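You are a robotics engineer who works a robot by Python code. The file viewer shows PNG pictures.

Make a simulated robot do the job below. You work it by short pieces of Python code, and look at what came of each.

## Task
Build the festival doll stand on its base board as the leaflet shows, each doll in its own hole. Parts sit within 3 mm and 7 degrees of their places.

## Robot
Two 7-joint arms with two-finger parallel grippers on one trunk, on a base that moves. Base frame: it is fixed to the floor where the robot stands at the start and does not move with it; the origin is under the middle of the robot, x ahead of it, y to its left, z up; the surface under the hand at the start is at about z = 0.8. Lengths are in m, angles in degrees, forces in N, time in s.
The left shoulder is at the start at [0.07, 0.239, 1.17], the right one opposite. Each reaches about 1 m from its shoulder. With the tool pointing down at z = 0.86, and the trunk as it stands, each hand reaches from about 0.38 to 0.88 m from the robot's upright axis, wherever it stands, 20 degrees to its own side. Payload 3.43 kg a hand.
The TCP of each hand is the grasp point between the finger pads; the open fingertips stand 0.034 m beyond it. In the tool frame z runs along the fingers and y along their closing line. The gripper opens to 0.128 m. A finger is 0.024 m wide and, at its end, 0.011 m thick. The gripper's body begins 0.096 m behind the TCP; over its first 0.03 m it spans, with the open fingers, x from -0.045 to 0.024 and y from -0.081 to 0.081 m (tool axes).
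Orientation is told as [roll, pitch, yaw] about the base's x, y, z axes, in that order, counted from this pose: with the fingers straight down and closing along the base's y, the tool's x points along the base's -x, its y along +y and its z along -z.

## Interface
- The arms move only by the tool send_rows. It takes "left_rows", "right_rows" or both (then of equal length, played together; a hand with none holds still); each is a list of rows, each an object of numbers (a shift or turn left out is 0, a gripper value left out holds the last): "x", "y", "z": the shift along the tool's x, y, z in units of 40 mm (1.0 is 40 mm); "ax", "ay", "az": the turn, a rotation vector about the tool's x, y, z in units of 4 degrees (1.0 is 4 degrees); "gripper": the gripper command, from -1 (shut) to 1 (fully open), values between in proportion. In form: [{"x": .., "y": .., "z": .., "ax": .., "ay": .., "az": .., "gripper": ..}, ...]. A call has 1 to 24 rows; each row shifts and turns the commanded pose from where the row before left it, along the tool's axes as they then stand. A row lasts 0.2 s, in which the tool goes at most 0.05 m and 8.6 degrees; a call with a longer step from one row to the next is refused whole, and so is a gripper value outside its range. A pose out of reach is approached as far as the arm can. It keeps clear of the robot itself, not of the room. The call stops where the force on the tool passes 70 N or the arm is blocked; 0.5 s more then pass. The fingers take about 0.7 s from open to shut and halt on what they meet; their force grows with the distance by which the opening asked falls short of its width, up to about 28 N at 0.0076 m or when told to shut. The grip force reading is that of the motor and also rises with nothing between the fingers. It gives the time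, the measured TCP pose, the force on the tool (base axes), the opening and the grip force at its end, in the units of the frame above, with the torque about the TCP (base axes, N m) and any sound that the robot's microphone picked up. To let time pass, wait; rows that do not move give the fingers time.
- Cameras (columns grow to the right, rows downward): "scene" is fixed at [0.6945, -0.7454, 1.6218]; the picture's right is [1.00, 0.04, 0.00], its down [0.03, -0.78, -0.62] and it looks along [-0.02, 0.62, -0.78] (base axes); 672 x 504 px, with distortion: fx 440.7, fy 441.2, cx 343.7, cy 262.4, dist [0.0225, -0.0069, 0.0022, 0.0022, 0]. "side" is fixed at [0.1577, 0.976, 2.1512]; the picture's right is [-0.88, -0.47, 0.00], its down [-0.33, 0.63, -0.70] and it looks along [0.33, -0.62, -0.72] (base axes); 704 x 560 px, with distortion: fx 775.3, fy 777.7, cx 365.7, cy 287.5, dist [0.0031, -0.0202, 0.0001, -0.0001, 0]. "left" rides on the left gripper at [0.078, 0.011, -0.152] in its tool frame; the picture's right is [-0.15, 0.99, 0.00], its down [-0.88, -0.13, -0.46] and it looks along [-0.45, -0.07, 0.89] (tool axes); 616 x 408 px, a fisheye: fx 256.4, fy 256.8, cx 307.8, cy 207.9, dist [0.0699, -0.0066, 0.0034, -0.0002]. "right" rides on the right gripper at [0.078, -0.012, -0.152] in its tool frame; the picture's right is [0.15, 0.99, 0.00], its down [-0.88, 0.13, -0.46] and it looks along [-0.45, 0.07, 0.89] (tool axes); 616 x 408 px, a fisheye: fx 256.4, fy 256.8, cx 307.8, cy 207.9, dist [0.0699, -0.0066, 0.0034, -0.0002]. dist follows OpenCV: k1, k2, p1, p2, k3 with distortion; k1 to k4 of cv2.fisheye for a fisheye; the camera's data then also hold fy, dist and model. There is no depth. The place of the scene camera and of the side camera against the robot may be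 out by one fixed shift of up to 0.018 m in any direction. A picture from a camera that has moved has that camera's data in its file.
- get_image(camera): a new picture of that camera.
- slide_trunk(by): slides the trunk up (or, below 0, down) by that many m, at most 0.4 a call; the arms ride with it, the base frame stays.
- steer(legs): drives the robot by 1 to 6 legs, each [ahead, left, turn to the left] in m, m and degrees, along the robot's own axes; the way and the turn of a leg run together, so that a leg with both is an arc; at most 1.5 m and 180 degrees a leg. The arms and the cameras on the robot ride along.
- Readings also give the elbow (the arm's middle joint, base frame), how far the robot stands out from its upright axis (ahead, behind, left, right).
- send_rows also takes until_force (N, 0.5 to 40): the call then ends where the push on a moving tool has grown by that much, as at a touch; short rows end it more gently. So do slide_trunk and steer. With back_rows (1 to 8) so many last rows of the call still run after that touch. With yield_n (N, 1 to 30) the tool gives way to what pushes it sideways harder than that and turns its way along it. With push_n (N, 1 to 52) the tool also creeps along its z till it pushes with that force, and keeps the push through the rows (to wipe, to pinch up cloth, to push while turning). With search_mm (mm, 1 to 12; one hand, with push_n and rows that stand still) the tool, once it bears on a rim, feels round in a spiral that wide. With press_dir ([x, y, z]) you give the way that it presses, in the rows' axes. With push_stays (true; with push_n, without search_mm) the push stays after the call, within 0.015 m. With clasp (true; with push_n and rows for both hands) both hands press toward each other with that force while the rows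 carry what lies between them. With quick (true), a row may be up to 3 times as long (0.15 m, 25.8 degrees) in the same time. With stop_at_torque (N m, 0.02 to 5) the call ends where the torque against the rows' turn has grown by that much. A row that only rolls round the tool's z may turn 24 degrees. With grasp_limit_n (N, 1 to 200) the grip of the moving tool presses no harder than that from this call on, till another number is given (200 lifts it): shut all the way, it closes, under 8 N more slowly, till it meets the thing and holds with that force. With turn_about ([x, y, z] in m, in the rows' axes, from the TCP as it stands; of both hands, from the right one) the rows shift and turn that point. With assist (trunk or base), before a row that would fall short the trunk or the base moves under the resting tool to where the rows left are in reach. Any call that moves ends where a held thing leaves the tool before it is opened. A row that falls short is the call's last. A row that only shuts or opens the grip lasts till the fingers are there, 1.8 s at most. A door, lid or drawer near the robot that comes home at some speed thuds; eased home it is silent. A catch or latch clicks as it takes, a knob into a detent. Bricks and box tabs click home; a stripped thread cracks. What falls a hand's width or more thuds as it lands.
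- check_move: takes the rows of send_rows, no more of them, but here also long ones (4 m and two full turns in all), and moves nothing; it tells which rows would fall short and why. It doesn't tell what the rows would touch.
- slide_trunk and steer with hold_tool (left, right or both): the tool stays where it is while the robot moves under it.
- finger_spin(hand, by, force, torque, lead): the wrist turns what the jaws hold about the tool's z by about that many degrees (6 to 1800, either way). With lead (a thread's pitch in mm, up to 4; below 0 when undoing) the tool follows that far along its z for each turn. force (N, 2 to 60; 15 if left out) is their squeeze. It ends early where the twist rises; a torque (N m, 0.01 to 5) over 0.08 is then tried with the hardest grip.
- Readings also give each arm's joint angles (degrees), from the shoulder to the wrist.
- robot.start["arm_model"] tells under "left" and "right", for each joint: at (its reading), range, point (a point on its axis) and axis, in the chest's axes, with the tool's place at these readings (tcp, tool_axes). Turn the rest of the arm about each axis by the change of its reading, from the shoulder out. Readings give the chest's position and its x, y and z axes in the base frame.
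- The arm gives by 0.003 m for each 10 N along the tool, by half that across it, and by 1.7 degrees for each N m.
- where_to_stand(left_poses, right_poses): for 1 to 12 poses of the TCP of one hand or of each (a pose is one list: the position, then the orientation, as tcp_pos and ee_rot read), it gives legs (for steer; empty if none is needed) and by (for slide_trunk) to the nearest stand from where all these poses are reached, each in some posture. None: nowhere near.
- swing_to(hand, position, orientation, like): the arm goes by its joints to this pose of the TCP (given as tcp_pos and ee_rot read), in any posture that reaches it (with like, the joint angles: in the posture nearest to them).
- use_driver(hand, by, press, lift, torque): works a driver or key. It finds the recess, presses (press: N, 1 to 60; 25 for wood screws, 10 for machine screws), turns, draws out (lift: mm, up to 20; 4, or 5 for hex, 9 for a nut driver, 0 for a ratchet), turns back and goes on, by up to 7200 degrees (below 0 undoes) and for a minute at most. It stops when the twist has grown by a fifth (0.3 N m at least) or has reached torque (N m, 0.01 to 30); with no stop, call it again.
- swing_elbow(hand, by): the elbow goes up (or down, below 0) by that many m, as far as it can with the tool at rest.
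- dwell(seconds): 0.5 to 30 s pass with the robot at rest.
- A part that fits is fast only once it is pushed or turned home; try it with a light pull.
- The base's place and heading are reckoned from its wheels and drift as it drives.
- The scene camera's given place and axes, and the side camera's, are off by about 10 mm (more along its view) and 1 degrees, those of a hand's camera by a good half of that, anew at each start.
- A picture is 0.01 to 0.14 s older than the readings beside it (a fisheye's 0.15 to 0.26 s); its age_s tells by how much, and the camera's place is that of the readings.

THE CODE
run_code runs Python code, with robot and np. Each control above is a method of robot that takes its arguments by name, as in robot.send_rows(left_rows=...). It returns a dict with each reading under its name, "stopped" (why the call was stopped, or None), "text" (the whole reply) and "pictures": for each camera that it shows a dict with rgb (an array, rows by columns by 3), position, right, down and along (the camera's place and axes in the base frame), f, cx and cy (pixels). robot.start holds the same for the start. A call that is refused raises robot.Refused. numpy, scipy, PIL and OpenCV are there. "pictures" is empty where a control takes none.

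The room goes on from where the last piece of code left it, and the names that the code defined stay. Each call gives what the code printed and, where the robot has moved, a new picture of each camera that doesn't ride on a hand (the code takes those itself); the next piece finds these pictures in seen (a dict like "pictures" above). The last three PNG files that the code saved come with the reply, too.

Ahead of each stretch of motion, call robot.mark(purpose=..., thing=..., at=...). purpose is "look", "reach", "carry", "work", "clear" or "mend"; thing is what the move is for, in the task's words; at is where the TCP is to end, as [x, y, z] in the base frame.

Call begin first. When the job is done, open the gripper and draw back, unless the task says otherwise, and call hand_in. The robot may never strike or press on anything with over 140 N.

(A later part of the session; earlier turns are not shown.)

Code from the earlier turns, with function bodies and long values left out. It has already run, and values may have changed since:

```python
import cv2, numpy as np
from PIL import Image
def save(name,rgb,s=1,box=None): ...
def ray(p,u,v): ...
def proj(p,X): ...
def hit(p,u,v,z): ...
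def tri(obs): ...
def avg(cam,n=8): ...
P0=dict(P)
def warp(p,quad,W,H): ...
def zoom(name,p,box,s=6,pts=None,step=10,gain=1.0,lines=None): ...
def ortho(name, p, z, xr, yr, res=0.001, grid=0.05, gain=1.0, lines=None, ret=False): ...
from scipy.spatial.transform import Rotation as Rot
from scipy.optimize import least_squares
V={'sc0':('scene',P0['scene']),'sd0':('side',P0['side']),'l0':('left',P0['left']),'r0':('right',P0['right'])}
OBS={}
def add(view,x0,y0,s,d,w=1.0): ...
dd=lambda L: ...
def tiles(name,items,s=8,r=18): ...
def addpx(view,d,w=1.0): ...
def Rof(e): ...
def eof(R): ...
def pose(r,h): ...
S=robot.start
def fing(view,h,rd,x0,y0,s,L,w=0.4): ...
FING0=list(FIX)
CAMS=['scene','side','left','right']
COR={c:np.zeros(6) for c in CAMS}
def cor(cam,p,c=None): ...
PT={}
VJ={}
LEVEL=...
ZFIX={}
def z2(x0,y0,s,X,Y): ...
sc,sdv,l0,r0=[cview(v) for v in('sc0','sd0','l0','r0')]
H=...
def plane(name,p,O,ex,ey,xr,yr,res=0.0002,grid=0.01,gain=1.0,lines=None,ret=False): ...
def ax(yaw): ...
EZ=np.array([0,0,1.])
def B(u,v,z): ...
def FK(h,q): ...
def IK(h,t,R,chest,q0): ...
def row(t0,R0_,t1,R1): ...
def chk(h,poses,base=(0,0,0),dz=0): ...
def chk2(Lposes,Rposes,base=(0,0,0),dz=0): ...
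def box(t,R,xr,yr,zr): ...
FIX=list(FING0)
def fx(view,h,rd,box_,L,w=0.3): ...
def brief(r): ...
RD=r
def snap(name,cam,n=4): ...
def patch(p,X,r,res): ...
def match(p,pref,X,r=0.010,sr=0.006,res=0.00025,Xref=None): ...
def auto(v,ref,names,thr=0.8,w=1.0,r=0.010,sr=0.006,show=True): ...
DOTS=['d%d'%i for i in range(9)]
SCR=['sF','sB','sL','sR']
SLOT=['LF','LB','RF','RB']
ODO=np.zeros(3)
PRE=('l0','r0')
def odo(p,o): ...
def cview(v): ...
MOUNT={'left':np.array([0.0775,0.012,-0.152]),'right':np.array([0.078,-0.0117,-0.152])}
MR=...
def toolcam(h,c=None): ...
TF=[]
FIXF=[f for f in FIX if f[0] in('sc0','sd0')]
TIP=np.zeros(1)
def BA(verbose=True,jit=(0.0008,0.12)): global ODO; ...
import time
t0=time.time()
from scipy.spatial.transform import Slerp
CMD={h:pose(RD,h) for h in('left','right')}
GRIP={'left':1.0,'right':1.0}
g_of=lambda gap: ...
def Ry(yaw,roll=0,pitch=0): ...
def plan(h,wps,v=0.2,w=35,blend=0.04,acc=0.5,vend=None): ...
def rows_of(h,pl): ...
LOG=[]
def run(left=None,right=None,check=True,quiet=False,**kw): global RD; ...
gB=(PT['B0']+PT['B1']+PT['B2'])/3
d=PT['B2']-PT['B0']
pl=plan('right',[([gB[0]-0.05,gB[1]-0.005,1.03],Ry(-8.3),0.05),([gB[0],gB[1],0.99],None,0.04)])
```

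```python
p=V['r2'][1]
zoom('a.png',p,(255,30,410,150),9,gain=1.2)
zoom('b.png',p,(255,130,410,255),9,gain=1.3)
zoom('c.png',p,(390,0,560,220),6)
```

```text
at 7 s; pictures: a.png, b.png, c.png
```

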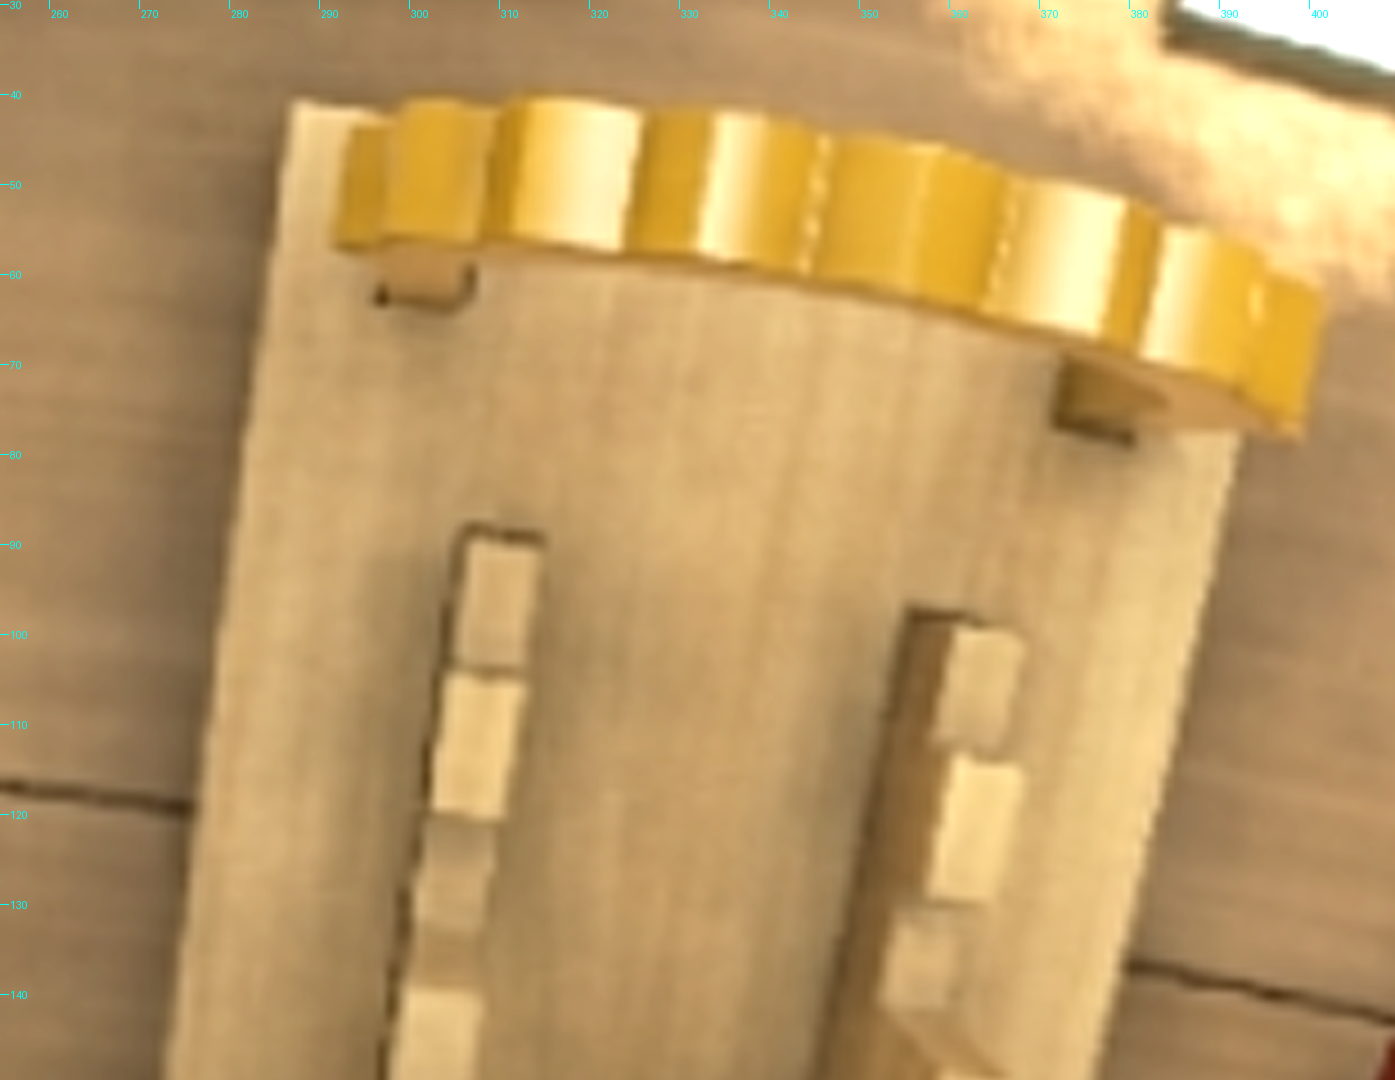

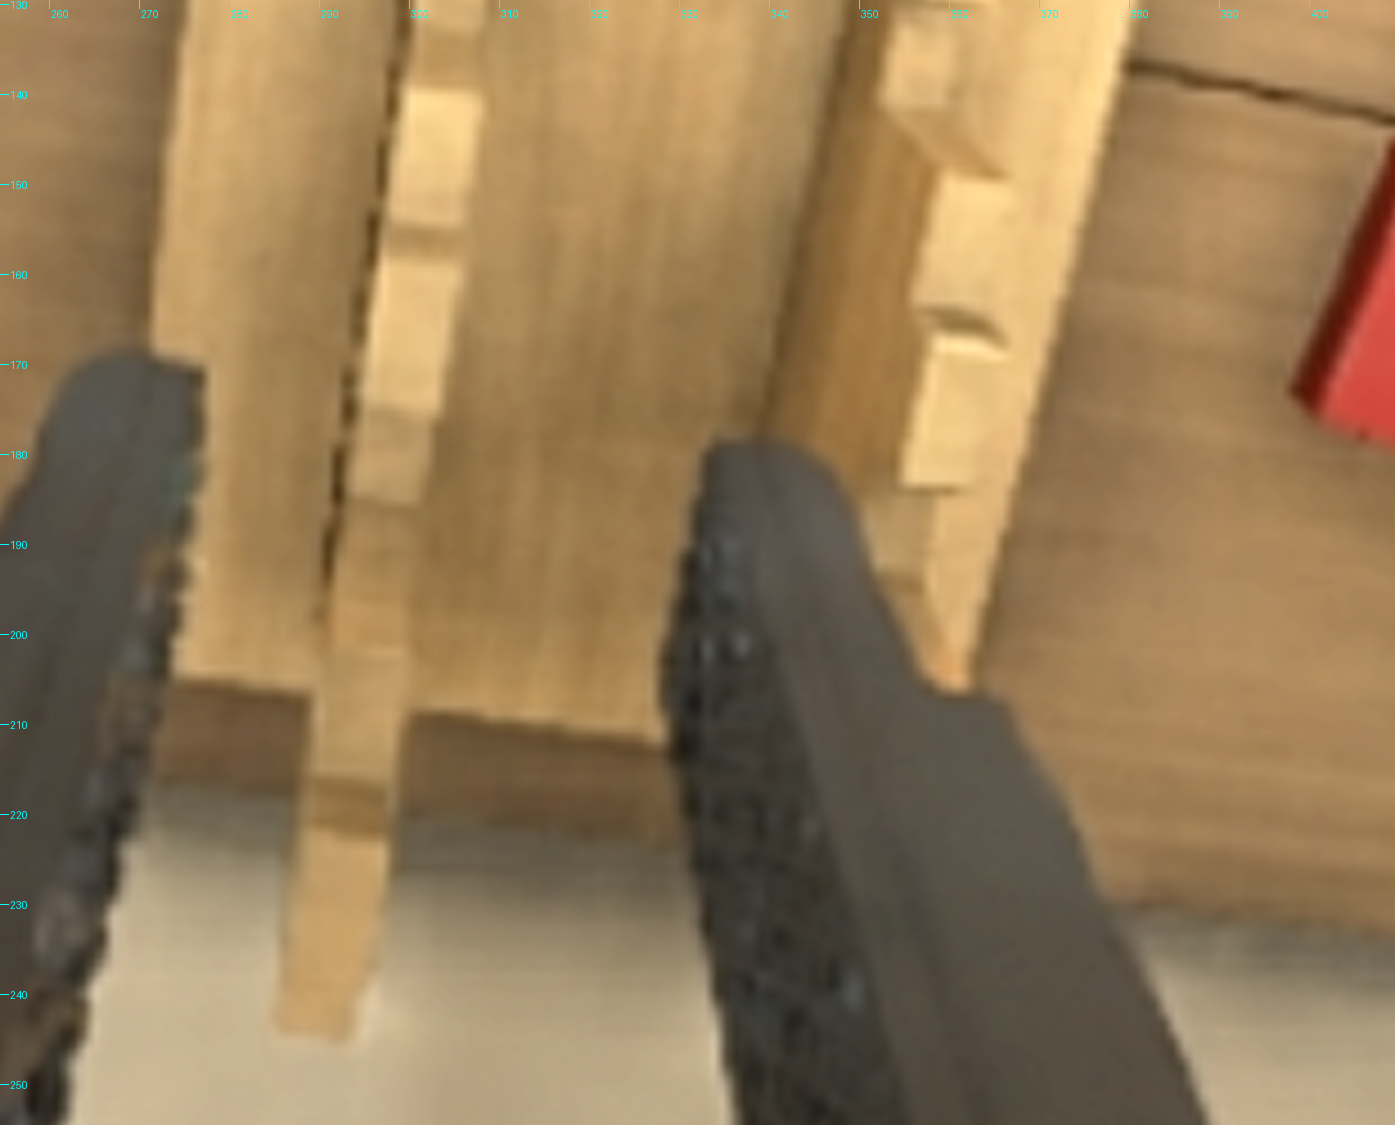

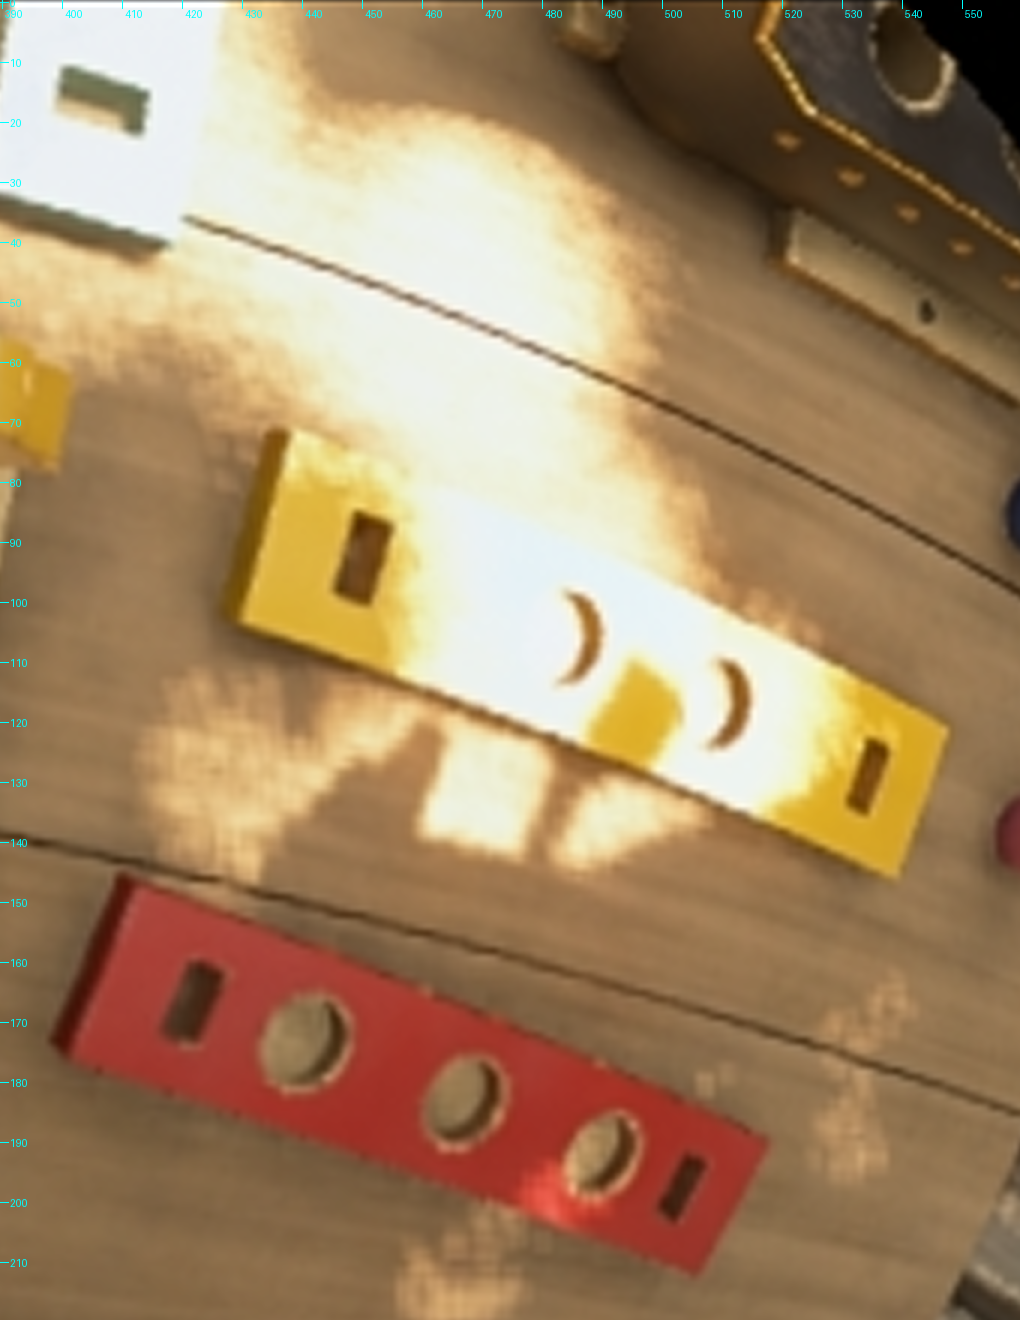

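```python
add('r2',255,30,9,dict(kFR=(292,100),B0=(477,747),A0=(975,830)))
add('r2',255,130,9,dict(B1f=(436,157),B1=(409,334),A1f=(966,245),A1=(952,415),B2=(334,900)))
add('r2',390,0,6,dict(t4=(103,100),y0=(364,558),y3=(868,777),r0=(193,1002),r1=(305,1042),r2=(465,1102),r3=(602,1155),r4=(682,1188)))
auto('r2','r1',['sB'],r=0.007,thr=0.6)
for k in('r1','r3'): OBS.pop(('l1',k),None)
TF+= [('right',np.array([0.012,-0.02,0.034]),*z2(255,130,9,206,367),0.4),('right',np.array([0.012,0.02,0.034]),*z2(255,130,9,705,438),0.4),('right',np.array([-0.012,0.02,0.034]),*z2(255,130,9,658,668),0.25)]
BA()
for k in('A0','A1','A2','B0','B1','B2','kFR','TFL','d4','LF','LB','RF','RB'): print(k,PT[k])
for h,Xt,u,vv,w in TF: print(h,Xt,proj(toolcam(h),Xt+[0,0,TIP[0]])-[u,vv])
def tool_from(v):
    """tool pose as the fitted camera sees it"""
    h=V[v][0]; q=cview(v); c=toolcam(h)
    Rq=np.stack([q['right'],q['down'],q['along']],1); Rc=np.stack([c['right'],c['down'],c['along']],1)
    R=Rq@Rc.T; return q['position']-R@c['position'],R
t,R=tool_from('r2'); print(t,eof(R),CMD['right'][0],RD['right_tcp_pos'])
for k in('B0','B1','B2'): print(k,R.T@(PT[k]-t))
```

```text
r2 sB(2.4,-2.3|0.84)
odo [-0.0003 -0.0008  0.0007] tip [-0.0048]
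scene [  4.1   8.4 -18.4] [0.11 0.02 0.28] +- [2.1 2.4 3. ] [0.08 0.11 0.11]
side [-1.7  0.6 12.3] [ 0.36  0.08 -0.33] +- [3.8 4.2 3.7] [0.12 0.12 0.1 ]
left [ 1.1  0.4 10.6] [ 0.08 -0.15 -0.25] +- [0.7 1.5 2.8] [0.13 0.13 0.12]
right [1.9 2.6 6.5] [ 0.29  0.48 -0.  ] +- [0.5 1.5 2.8] [0.12 0.11 0.12]
sc0 47 rms 0.21 worst RB 0.66  
sd0 46 rms 0.28 worst RB 1.00  
l0 31 rms 0.15 worst LF 0.49 [-0.1  0.1 -0.1] [-0.    0.07  0.05]
r0 26 rms 0.20 worst kFR 0.66 [ 0.6  0.  -0.2] [-0.01  0.13 -0.01]
l1 24 rms 0.16 worst t0 0.44 [-0.3  1.1 -0.3] [-0.06 -0.13 -0.09]
r1 24 rms 0.32 worst RF 0.80 [-0.3  0.1 -0.4] [0.03 0.04 0.05]
r2 17 rms 0.16 worst kFR 0.40 [ 1.  -0.7  0.1] [ 0.05 -0.03 -0.05]
A0 [ 0.8473 -0.0495  0.8632]
A1 [ 0.8947 -0.0569  0.9037]
A2 [ 0.9427 -0.0631  0.943 ]
B0 [ 0.8388 -0.1092  0.8633]
B1 [ 0.8865 -0.1163  0.9026]
B2 [ 0.9329 -0.1232  0.9429]
kFR [ 0.7579 -0.1331  0.8205]
TFL [0.5101 0.4451 0.8011]
d4 [ 0.5348 -0.1956  0.8206]
LF [ 0.5696 -0.1153  0.8203]
LB [ 0.7121 -0.1358  0.8205]
RF [ 0.5447 -0.2834  0.8203]
RB [ 0.6868 -0.3037  0.8208]
left [ 0.012 -0.064  0.034] [ 0.6005 -0.7205]
left [-0.012 -0.064  0.034] [ 2.0507 -1.3642]
left [0.012 0.064 0.034] [-0.7389 -0.9372]
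left [-0.012  0.064  0.034] [-0.6152  1.2533]
right [ 0.012 -0.064  0.034] [ 0.3172 -0.4462]
right [-0.012 -0.064  0.034] [0.3271 0.4599]
right [0.012 0.064 0.034] [-1.1061 -0.8998]
right [-0.012  0.064  0.034] [-1.8146  1.5802]
right [ 0.012 -0.02   0.034] [ 0.7594 -0.1401]
right [0.012 0.02  0.034] [-0.4004 -0.3242]
right [-0.012  0.02   0.034] [-1.1253  3.0925]
[ 0.8847 -0.1125  0.9926] [-0.1556  0.0183 -8.3948] [ 0.885  -0.1142  0.99  ] [0.8837, -0.1134, 0.9911]
B0 [ 0.0459 -0.003   0.1293]
B1 [-0.0024 -0.0032  0.09  ]
B2 [-0.0493 -0.0034  0.0497]
at 7 s; pictures: none, as the robot has not moved
```

```python
def grip(h,gap,n=1,**kw):
    t,R=CMD[h]; g=-1.0 if gap is None else g_of(gap)
    return run(**{h:[(t,R,g)]*n},check=False,**kw)
t,R=CMD['right']
tg=t+R@np.array([-0.002,-0.0032,0]); 
robot.mark(purpose='reach',thing='side panel',at=[tg[0],tg[1],0.88])
r=run(right=plan('right',[([tg[0],tg[1],0.96],Ry(-8.4)),([tg[0],tg[1],0.88],None,0.03)],v=0.15))
snap('r3','right')
t,R=tool_from('r3'); print(t,eof(R))
zoom('a.png',V['r3'][1],(180,0,440,310),4,pts=proj(cview('r3'),np.array(list(PT.values()))),step=20,gain=1.3)
```

```text
t 9.3 rows 6 stopped: None
  right [ 0.8849 -0.1158  0.8824] [-0.2, -0.1, -8.4] err mm [-1.6  1.9  2.4] F [-0.7, -0.4, 0.2] T [0.01, -0.01, -0.02] gap 0.0302 0.0 elbow [0.6177, -0.3227, 1.1597] q [  78.   14.  -88.   66. -101.   84. -128.]
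  > right joints allow a turn about the tool's z of: [320.0, -40.0]
[ 0.8859 -0.1162  0.8825] [-0.1491 -0.0269 -8.5149]
at 9 s; pictures: scene, side, a.png
```

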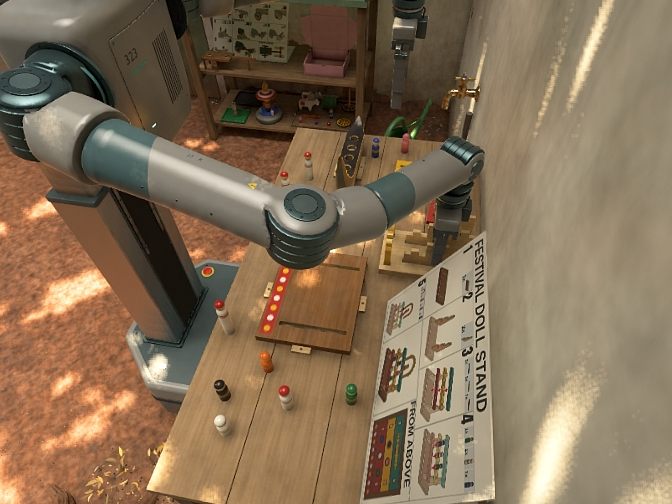

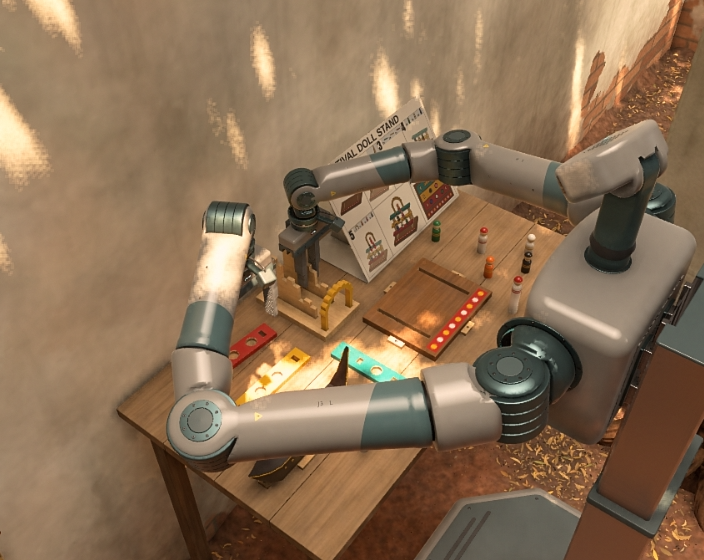

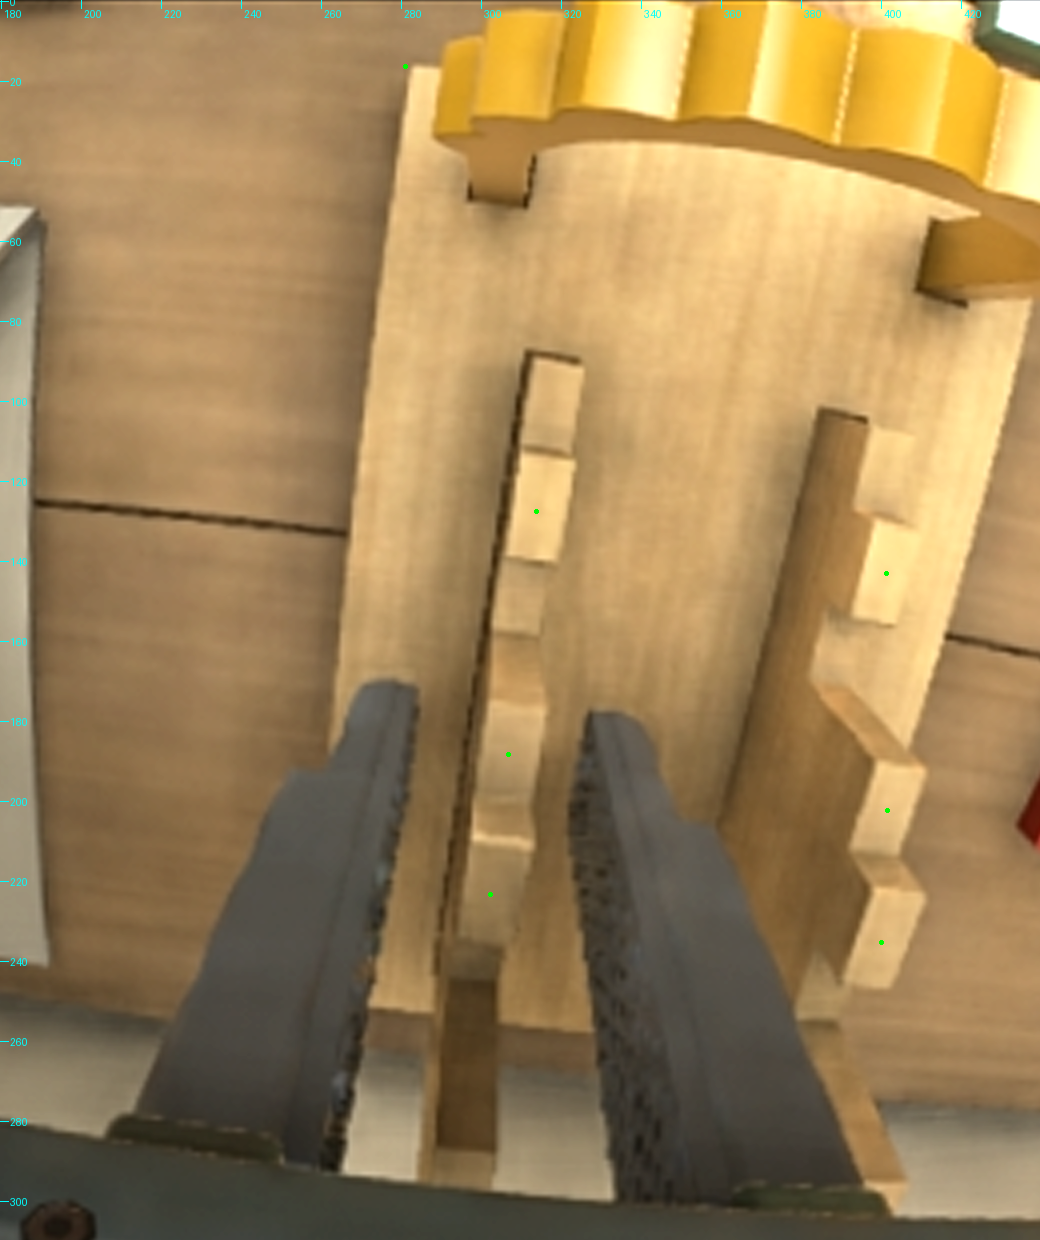

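```python
add('r3',180,0,4,dict(B0=(540,507),B1f=(510,753),B1=(494,893),A0=(885,570),A1f=(888,810),A1=(883,940),kFR=(411,67)))
r=grip('right',None)
snap('r4','right')
t,R=tool_from('r4'); print(t,eof(R))
zoom('a.png',V['r4'][1],(230,60,400,310),5,pts=proj(cview('r4'),np.array(list(PT.values()))),step=20,gain=1.3)
```

```text
t 9.9 rows 1 stopped: None
  right [ 0.8847 -0.1176  0.8823] [0.3, 0.0, -8.4] err mm [-1.8  0.1  2.3] F [0.3, -0.5, 0.3] T [-0.01, -0.09, 0.02] gap 0.0087 27.8 elbow [0.6155, -0.3259, 1.1621] q [  78.   14.  -87.   66. -101.   84. -128.]
  > right joints allow a turn about the tool's z of: [320.0, -40.0]
[ 0.8863 -0.1164  0.8817] [ 0.3431  0.1165 -8.4428]
at 10 s; pictures: scene, side, a.png
```

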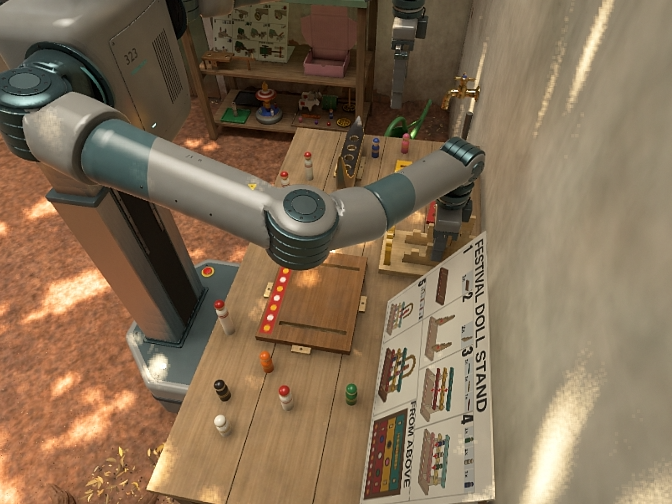

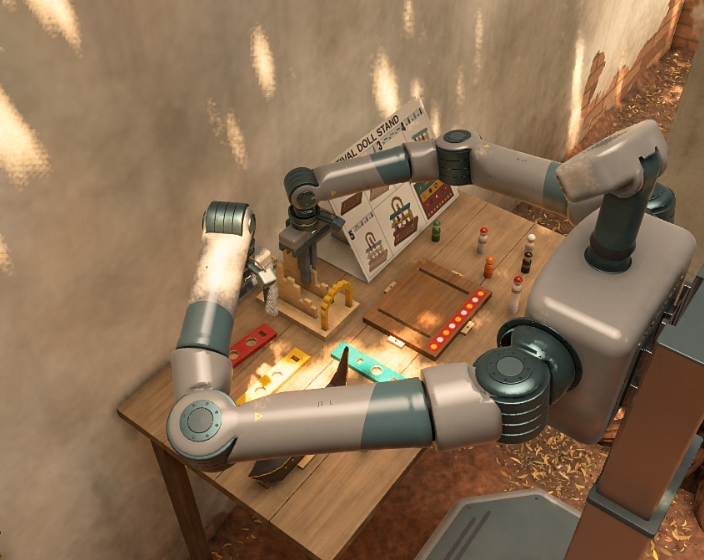

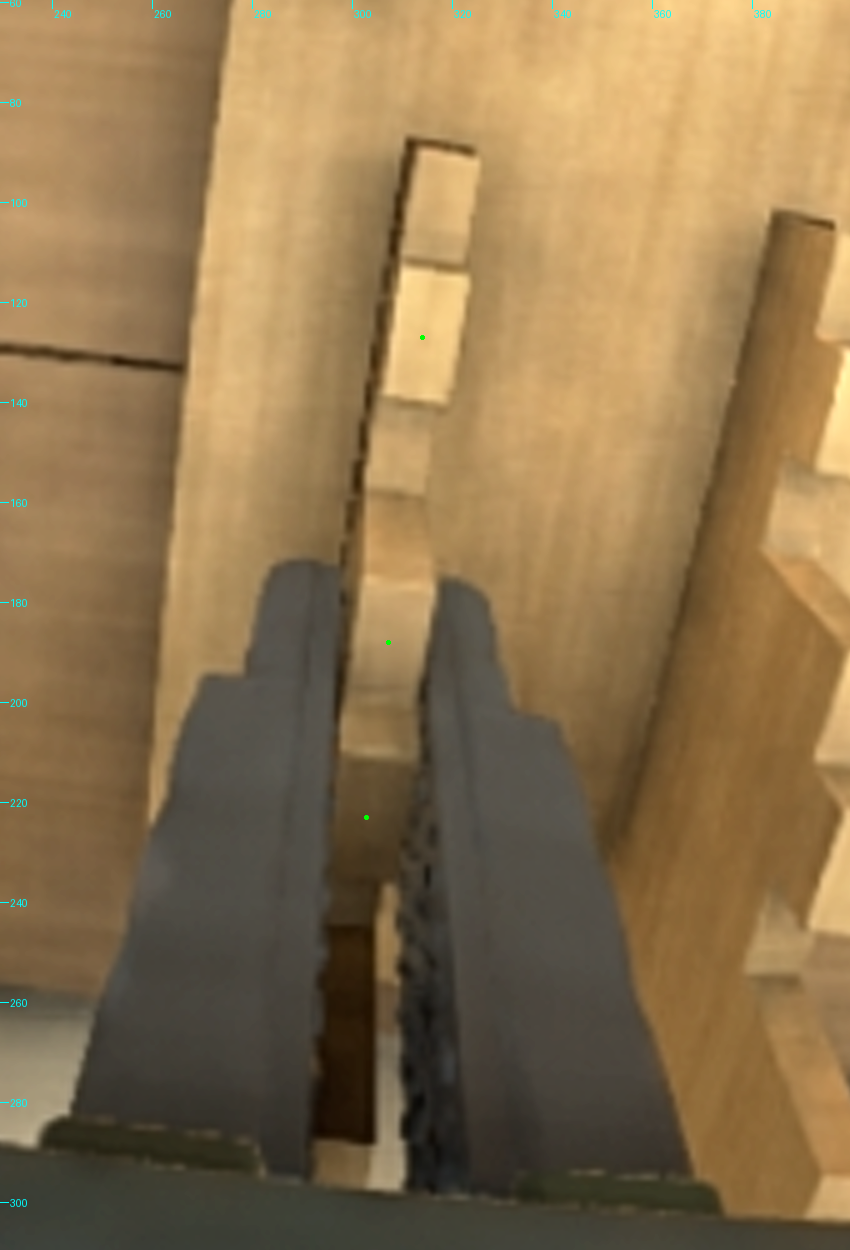

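```python
t4,R4=tool_from('r4'); PAN={k:R4.T@(PT[k]-t4) for k in('B0','B1','B2')}; print(PAN)
YB=-8.35; ex,ey=ax(YB)
sR=(PT['RF']+PT['RB'])/2; sL=(PT['LF']+PT['LB'])/2; print(sR,sL)
t,R=CMD['right']
robot.mark(purpose='carry',thing='side panel',at=[sR[0],sR[1],0.882])
r=run(right=plan('right',[([t[0],t[1],0.905],None)],v=0.06))
if r and not r['stopped'] and abs(r['right_wrist_force'][2])<3:
    r=run(right=plan('right',[([t[0],t[1],1.035],None),([0.70,-0.15,1.035],None),([sR[0],sR[1],0.98],Ry(YB)),([sR[0],sR[1],0.915],None)]))
    snap('r5','right')
    zoom('a.png',V['r5'][1],(150,0,560,310),3,pts=proj(cview('r5'),np.array(list(PT.values()))),step=20,gain=1.2)
```

```text
{'B0': array([0.048 , 0.0001, 0.0185]), 'B1': array([-0.0001,  0.0003, -0.0209]), 'B2': array([-0.047 ,  0.0005, -0.0612])}
[ 0.6157 -0.2936  0.8206] [ 0.6409 -0.1255  0.8204]
t 11.0 rows 3 stopped: None
  right [ 0.8849 -0.1164  0.908 ] [0.1, 0.1, -8.4] err mm [-1.6  1.3  3. ] F [-0.8, -0.3, -0.4] T [0.01, -0.01, -0.02] gap 0.0087 28.2 elbow [0.6168, -0.3269, 1.1743] q [  80.   15.  -87.   67. -100.   86. -128.]
  > right joints allow a turn about the tool's z of: [320.0, -40.0]
t 15.2 rows 16 stopped: None
  right [ 0.6131 -0.2931  0.9172] [0.1, 0.1, -8.4] err mm [-2.6  0.5  2.2] F [-0.5, -0.5, -0.8] T [-0.01, -0.01, 0.03] gap 0.0087 28.4 elbow [0.4136, -0.5633, 1.1794] q [  73.   57.  -85.  125. -103.   87. -112.]
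  > right joints allow a turn about the tool's z of: [290.0, -60.0]
at 15 s; pictures: scene, side, a.png
```

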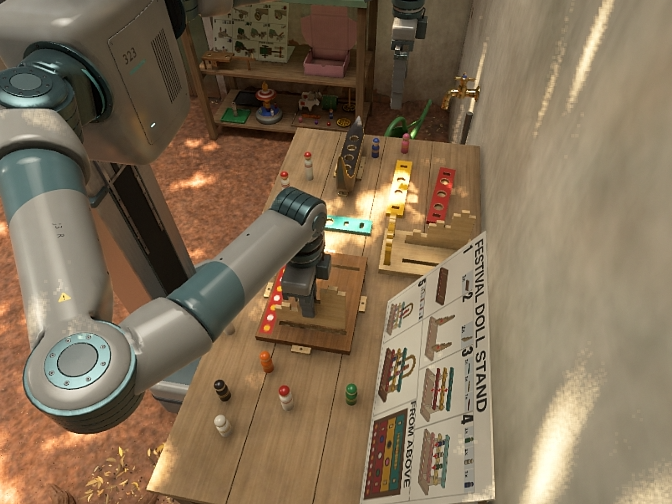

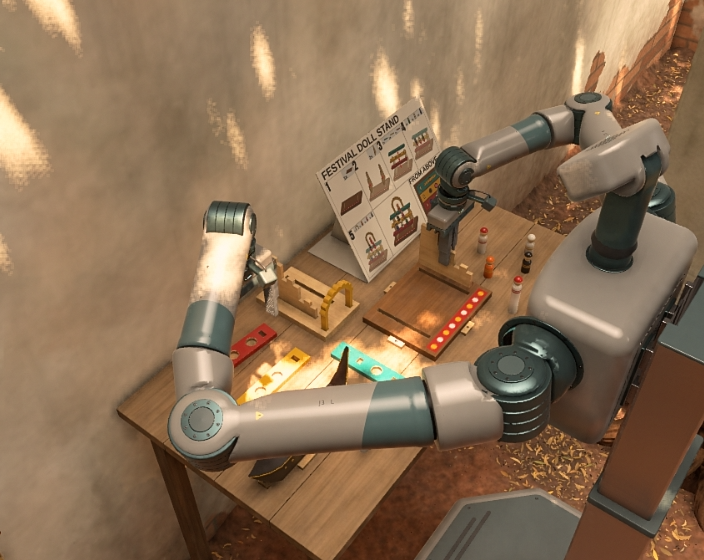

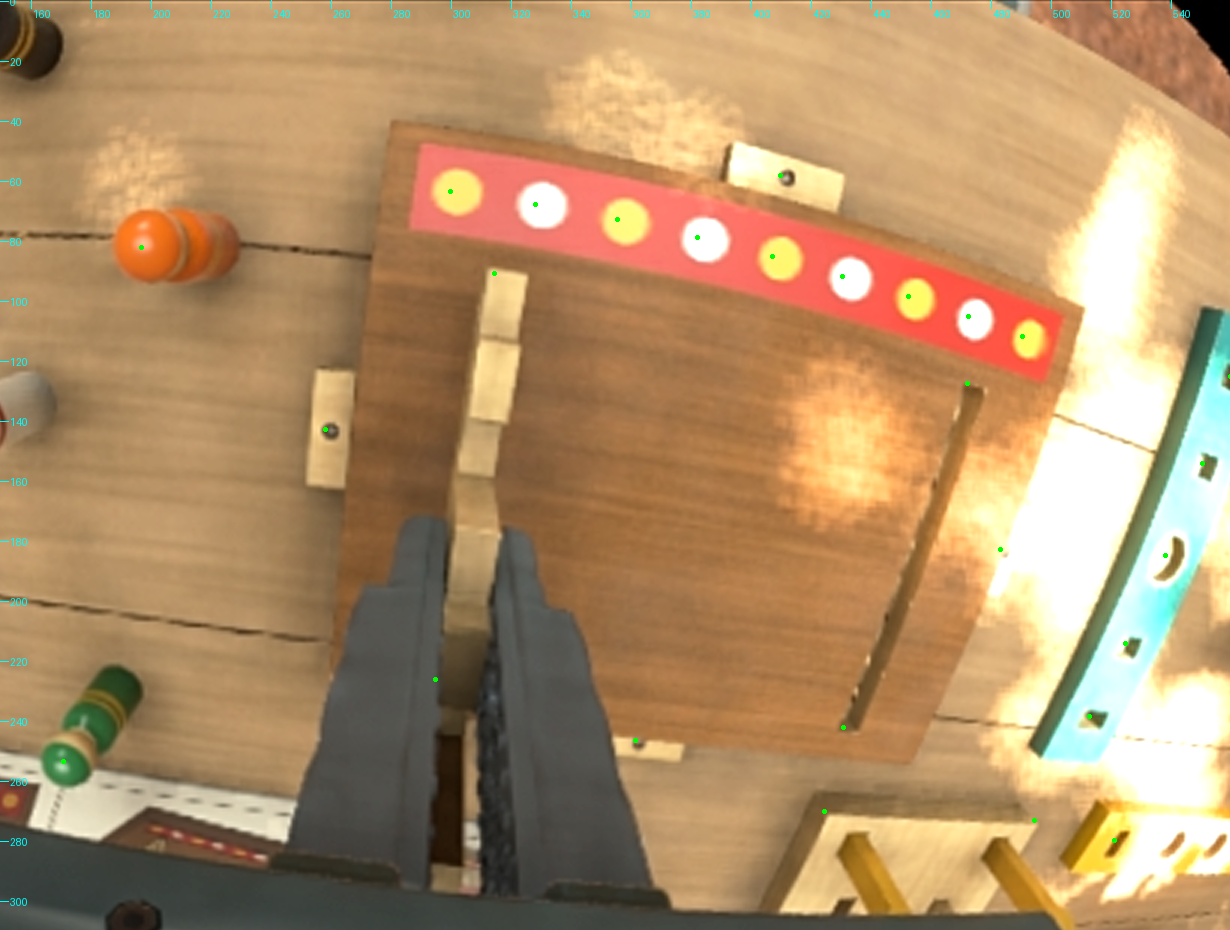

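```python
auto('r5','r1',DOTS,r=0.011); auto('r5','r1',['sF','sR'],r=0.006,thr=0.6,w=0.7)
add('r5',150,0,3,dict(kFR=(826,813),t4=(1095,719),t3=(1132,646),t1=(1208,466),orange=(145,246),green=(66,764)),0.5)
BA()
def boardframe():
    D=np.array([PT[k] for k in DOTS]); m=D.mean(0); d=np.linalg.svd(D-m)[2][0]; d*=np.sign(d[1])
    yaw=np.degrees(np.arctan2(-d[0],d[1])); return m,yaw
m,YB=boardframe(); ex,ey=ax(YB); print(m,YB)
for k in DOTS+SCR+SLOT: print(k,np.round([(PT[k]-m)@ex*1000,(PT[k]-m)@ey*1000,(PT[k]-m)[2]*1000],1))
def side_by_side(name,ims):
    W=sum(i.width for i in ims); o=Image.new('RGB',(W,max(i.height for i in ims))); x=0
    for i in ims: o.paste(i,(x,0)); x+=i.width
    o.save(name)
side_by_side('a.png',[plane(None,cview(v),m+ey*s*0.085,-ey,ex,(-0.015,0.015),(0.01,0.18),res=0.00015,grid=0.005,gain=1.3) for v,s in(('r5',1),('r1',1),('r1',-1),('r0',1),('r0',-1),('l1',1))])
zoom('b.png',seen['scene'],(265,270,365,350),12)
zoom('c.png',seen['side'],(405,215,495,305),12)
```

```text
r5 d0(0.6,3.2|0.98) d1(0.6,3.2|0.98) d2(0.7,3.0|0.98) d3(0.4,2.8|0.98) d4(0.4,2.6|0.97) d5(0.3,2.4|0.98) d6(0.3,2.1|0.97) d7(0.2,2.0|0.98) d8(0.2,1.7|0.97)
r5 sF(0.1,2.6|0.91) sR(0.7,1.5|0.90)
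odo [ 0.     -0.      0.0003] tip [-0.005]
scene [  4.2   7.9 -17.3] [0.13 0.02 0.31] +- [1.9 2.4 2.8] [0.08 0.1  0.1 ]
side [-2.5  1.1 13.8] [ 0.38  0.09 -0.31] +- [3.6 4.1 3.4] [0.12 0.12 0.09]
left [ 1.   0.5 10.5] [ 0.08 -0.15 -0.25] +- [0.7 1.5 2.9] [0.13 0.13 0.12]
right [1.9 2.6 6.5] [ 0.29  0.48 -0.01] +- [0.5 1.5 2.8] [0.11 0.1  0.11]
sc0 47 rms 0.22 worst RB 0.64  
sd0 46 rms 0.28 worst RB 1.00  
l0 31 rms 0.15 worst LF 0.49 [-0.3  0.1 -0.1] [-0.    0.05  0.04]
r0 26 rms 0.20 worst kFR 0.66 [ 0.7  0.1 -0.3] [-0.01  0.14 -0.  ]
l1 24 rms 0.18 worst t0 0.41 [-0.2  1.1 -0.3] [-0.06 -0.12 -0.08]
r1 24 rms 0.32 worst RF 0.79 [ 0.1  0.2 -0.3] [0.03 0.07 0.1 ]
r2 17 rms 0.24 worst kFR 0.61 [ 1.2 -0.7  0. ] [ 0.08 -0.01 -0.01]
r3 7 rms 0.23 worst A0 0.36 [-0.   0.4 -0.6] [-0.01  0.02 -0.04]
r5 17 rms 0.25 worst kFR 0.80 [-0.6 -0.7  0.9] [-0.01 -0.08 -0.06]
[ 0.535  -0.1948  0.8212] -8.525929953630406
d0 [  0.  102.3  -0.1]
d1 [-0.1 76.6 -0.1]
d2 [ 0.1 51.   0. ]
d3 [-0.  25.5 -0.1]
d4 [ 0.  -0.   0.1]
d5 [  0.  -25.5  -0. ]
d6 [ -0.2 -51.1  -0. ]
d7 [ -0.1 -76.5   0.1]
d8 [   0.1 -102.2    0.1]
sF [-27.1   0.2  -8.5]
sB [188.7   0.2  -8.7]
sL [ 81.3 133.2  -8.6]
sR [  80.8 -132.9   -8.5]
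LF [22.5 84.4 -0.2]
LB [166.3  85.2  -0.1]
RF [ 22.7 -85.4  -0.2]
RB [166.1 -84.4   0.2]
at 15 s; pictures: a.png, b.png, c.png
```

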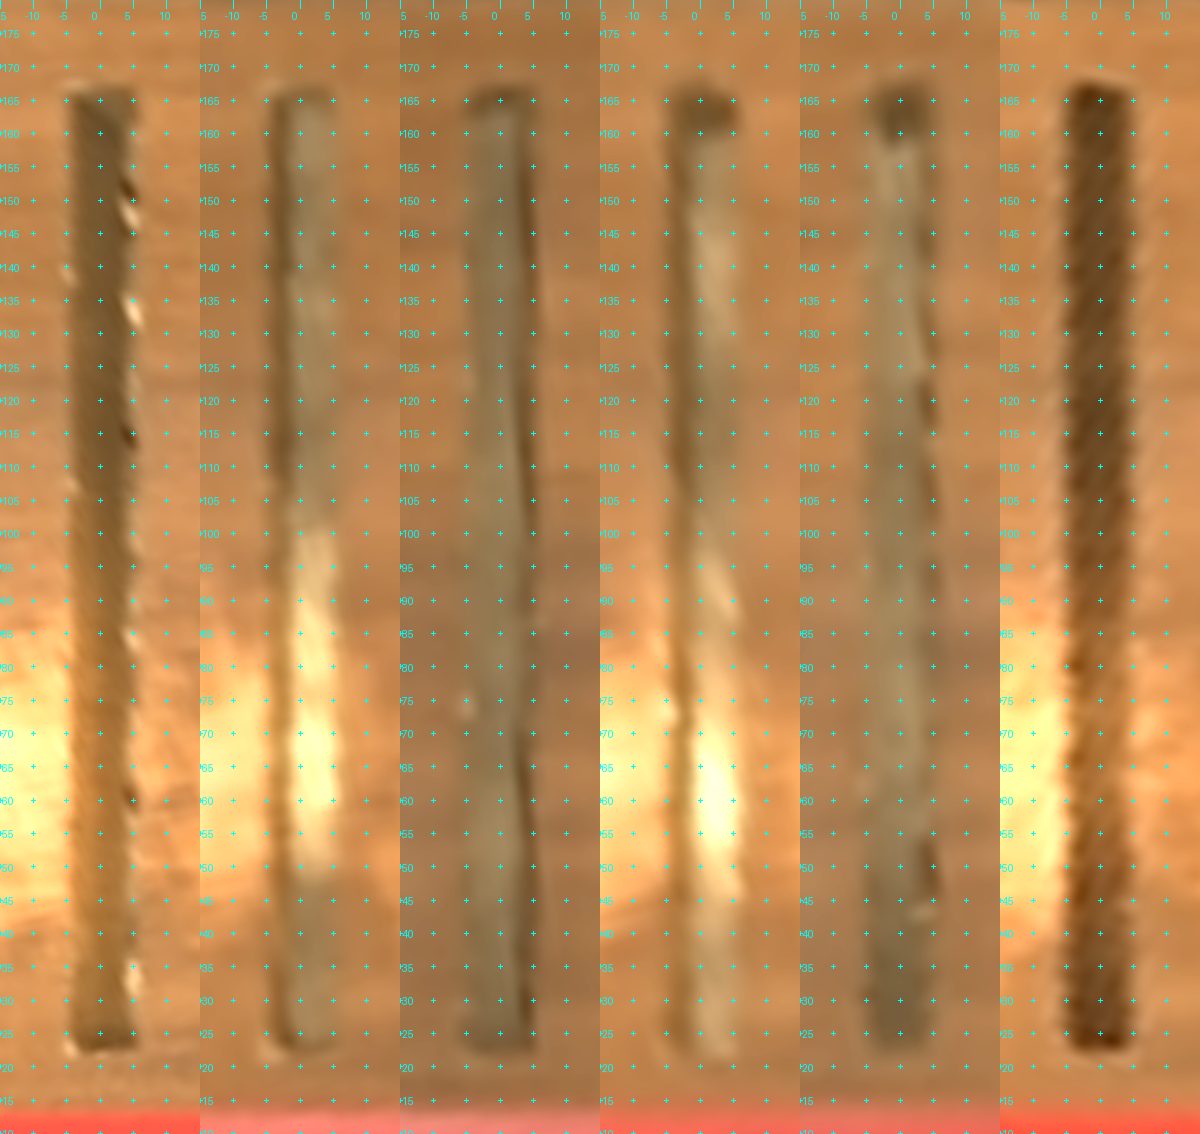

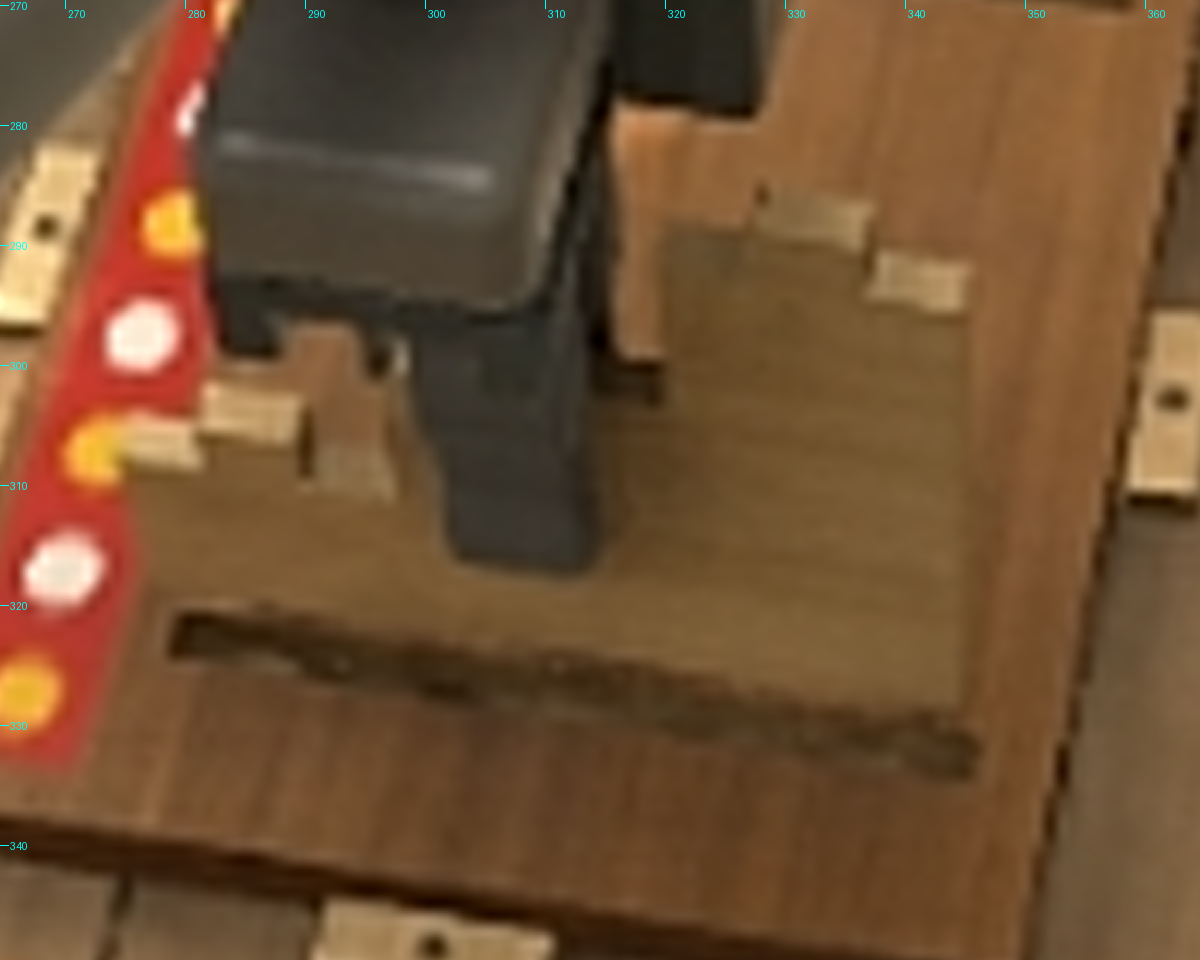

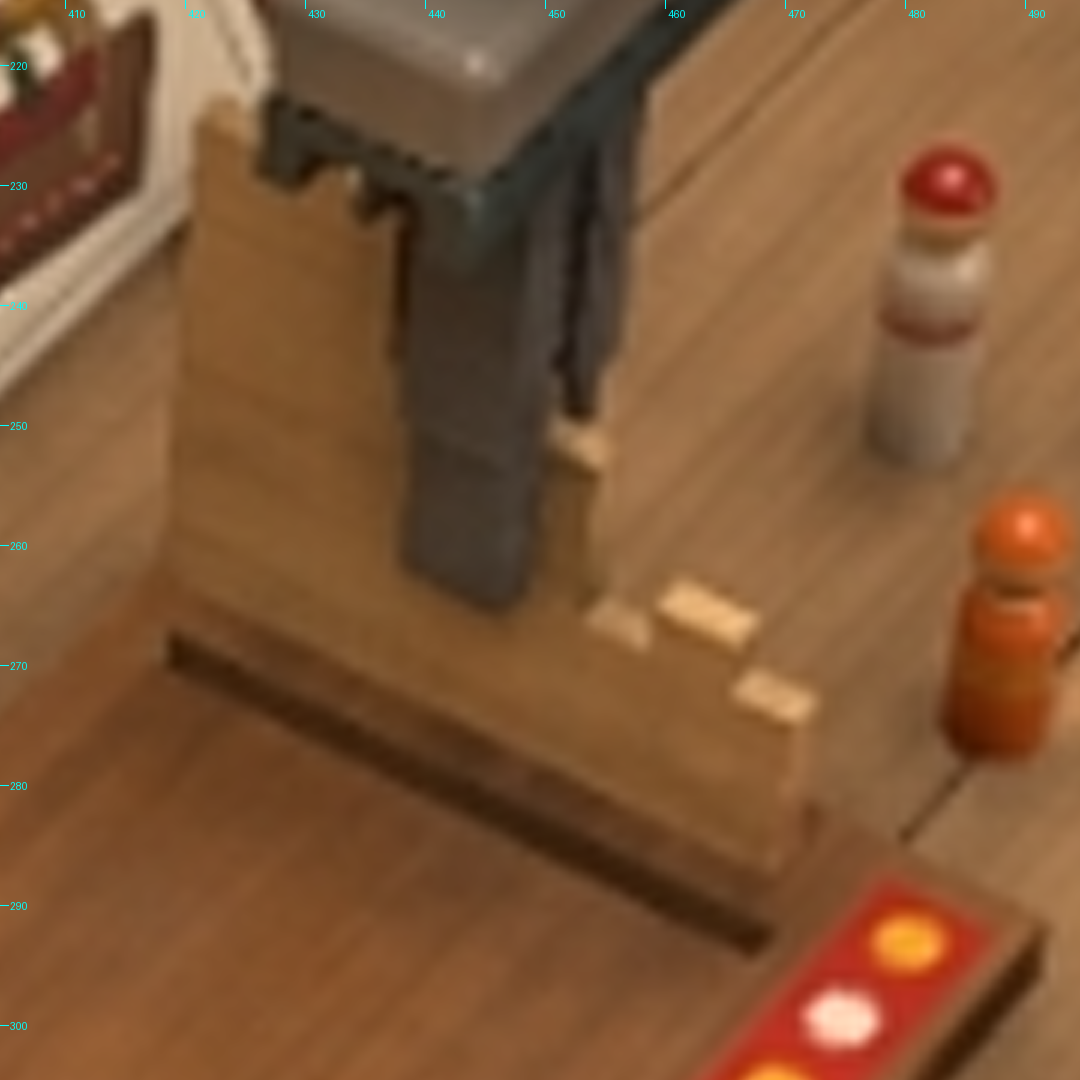

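```python
def tview(v):
    q=toolcam(V[v][0]); q['rgb']=V[v][1]['rgb']; return q
X_,Y_,Z_=np.eye(3)
q=tview('r5')
side_by_side('a.png',[plane(None,q,[0,0,z],Y_,X_,(-0.015,0.015),(-0.03,0.08),res=0.0001,grid=0.005,gain=1.2) for z in(0.0315,0.0185,-0.0085,-0.0215)])
t,R=tool_from('r5'); print(t,eof(R),CMD['right'][0],eof(CMD['right'][1]))
def BF(u,v,z=0): return m+ex*u+ey*v+EZ*z
for u in(0.0222,0.0947,0.1672): print(R.T@(BF(u,-0.085)-t))
# model overlay in the fixed cameras
def panel(t,R,zb=0.0735,dx=0):
    pr=[(72,zb*1000),(72,31.5),(56.5,31.5),(56.5,18.5),(39.5,18.5),(39.5,31.5),(24,31.5),(24,-8.5),(8.5,-8.5),(8.5,-21.5),(-8.5,-21.5),(-8.5,-8.5),(-24,-8.5),(-24,-48.5),(-39.5,-48.5),(-39.5,-61.5),(-56.5,-61.5),(-56.5,-48.5),(-72,-48.5),(-72,zb*1000),(72,zb*1000)]
    return [np.array([[a/1000+dx,y,b/1000] for a,b in pr])@R.T+t for y in(-0.0045,0.0045)]
slot=np.array([BF(u,-0.085+v) for u,v in((0.0222,-0.005),(0.1672,-0.005),(0.1672,0.005),(0.0222,0.005),(0.0222,-0.005))])
def fixed(c,p=None):
    p=avg(c,6) if p is None else p
    return cor(c,p)
a=fixed('scene'); b=fixed('side')
zoom('b.png',a,(265,270,365,350),12,lines=[proj(a,L) for L in [panel(t,R)[0],slot]],gain=1.3)
zoom('c.png',b,(405,215,495,305),12,lines=[proj(b,L) for L in [panel(t,R)[1],slot]],gain=1.3)
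```

```text
[ 0.6137 -0.2944  0.9174] [ 0.0364  0.1155 -8.5741] [ 0.6157 -0.2936  0.915 ] [ 0.    0.   -8.35]
[0.0702 0.0017 0.0963]
[-0.0023  0.0017  0.0962]
[-0.0748  0.0018  0.096 ]
at 15 s; pictures: a.png, b.png, c.png
```

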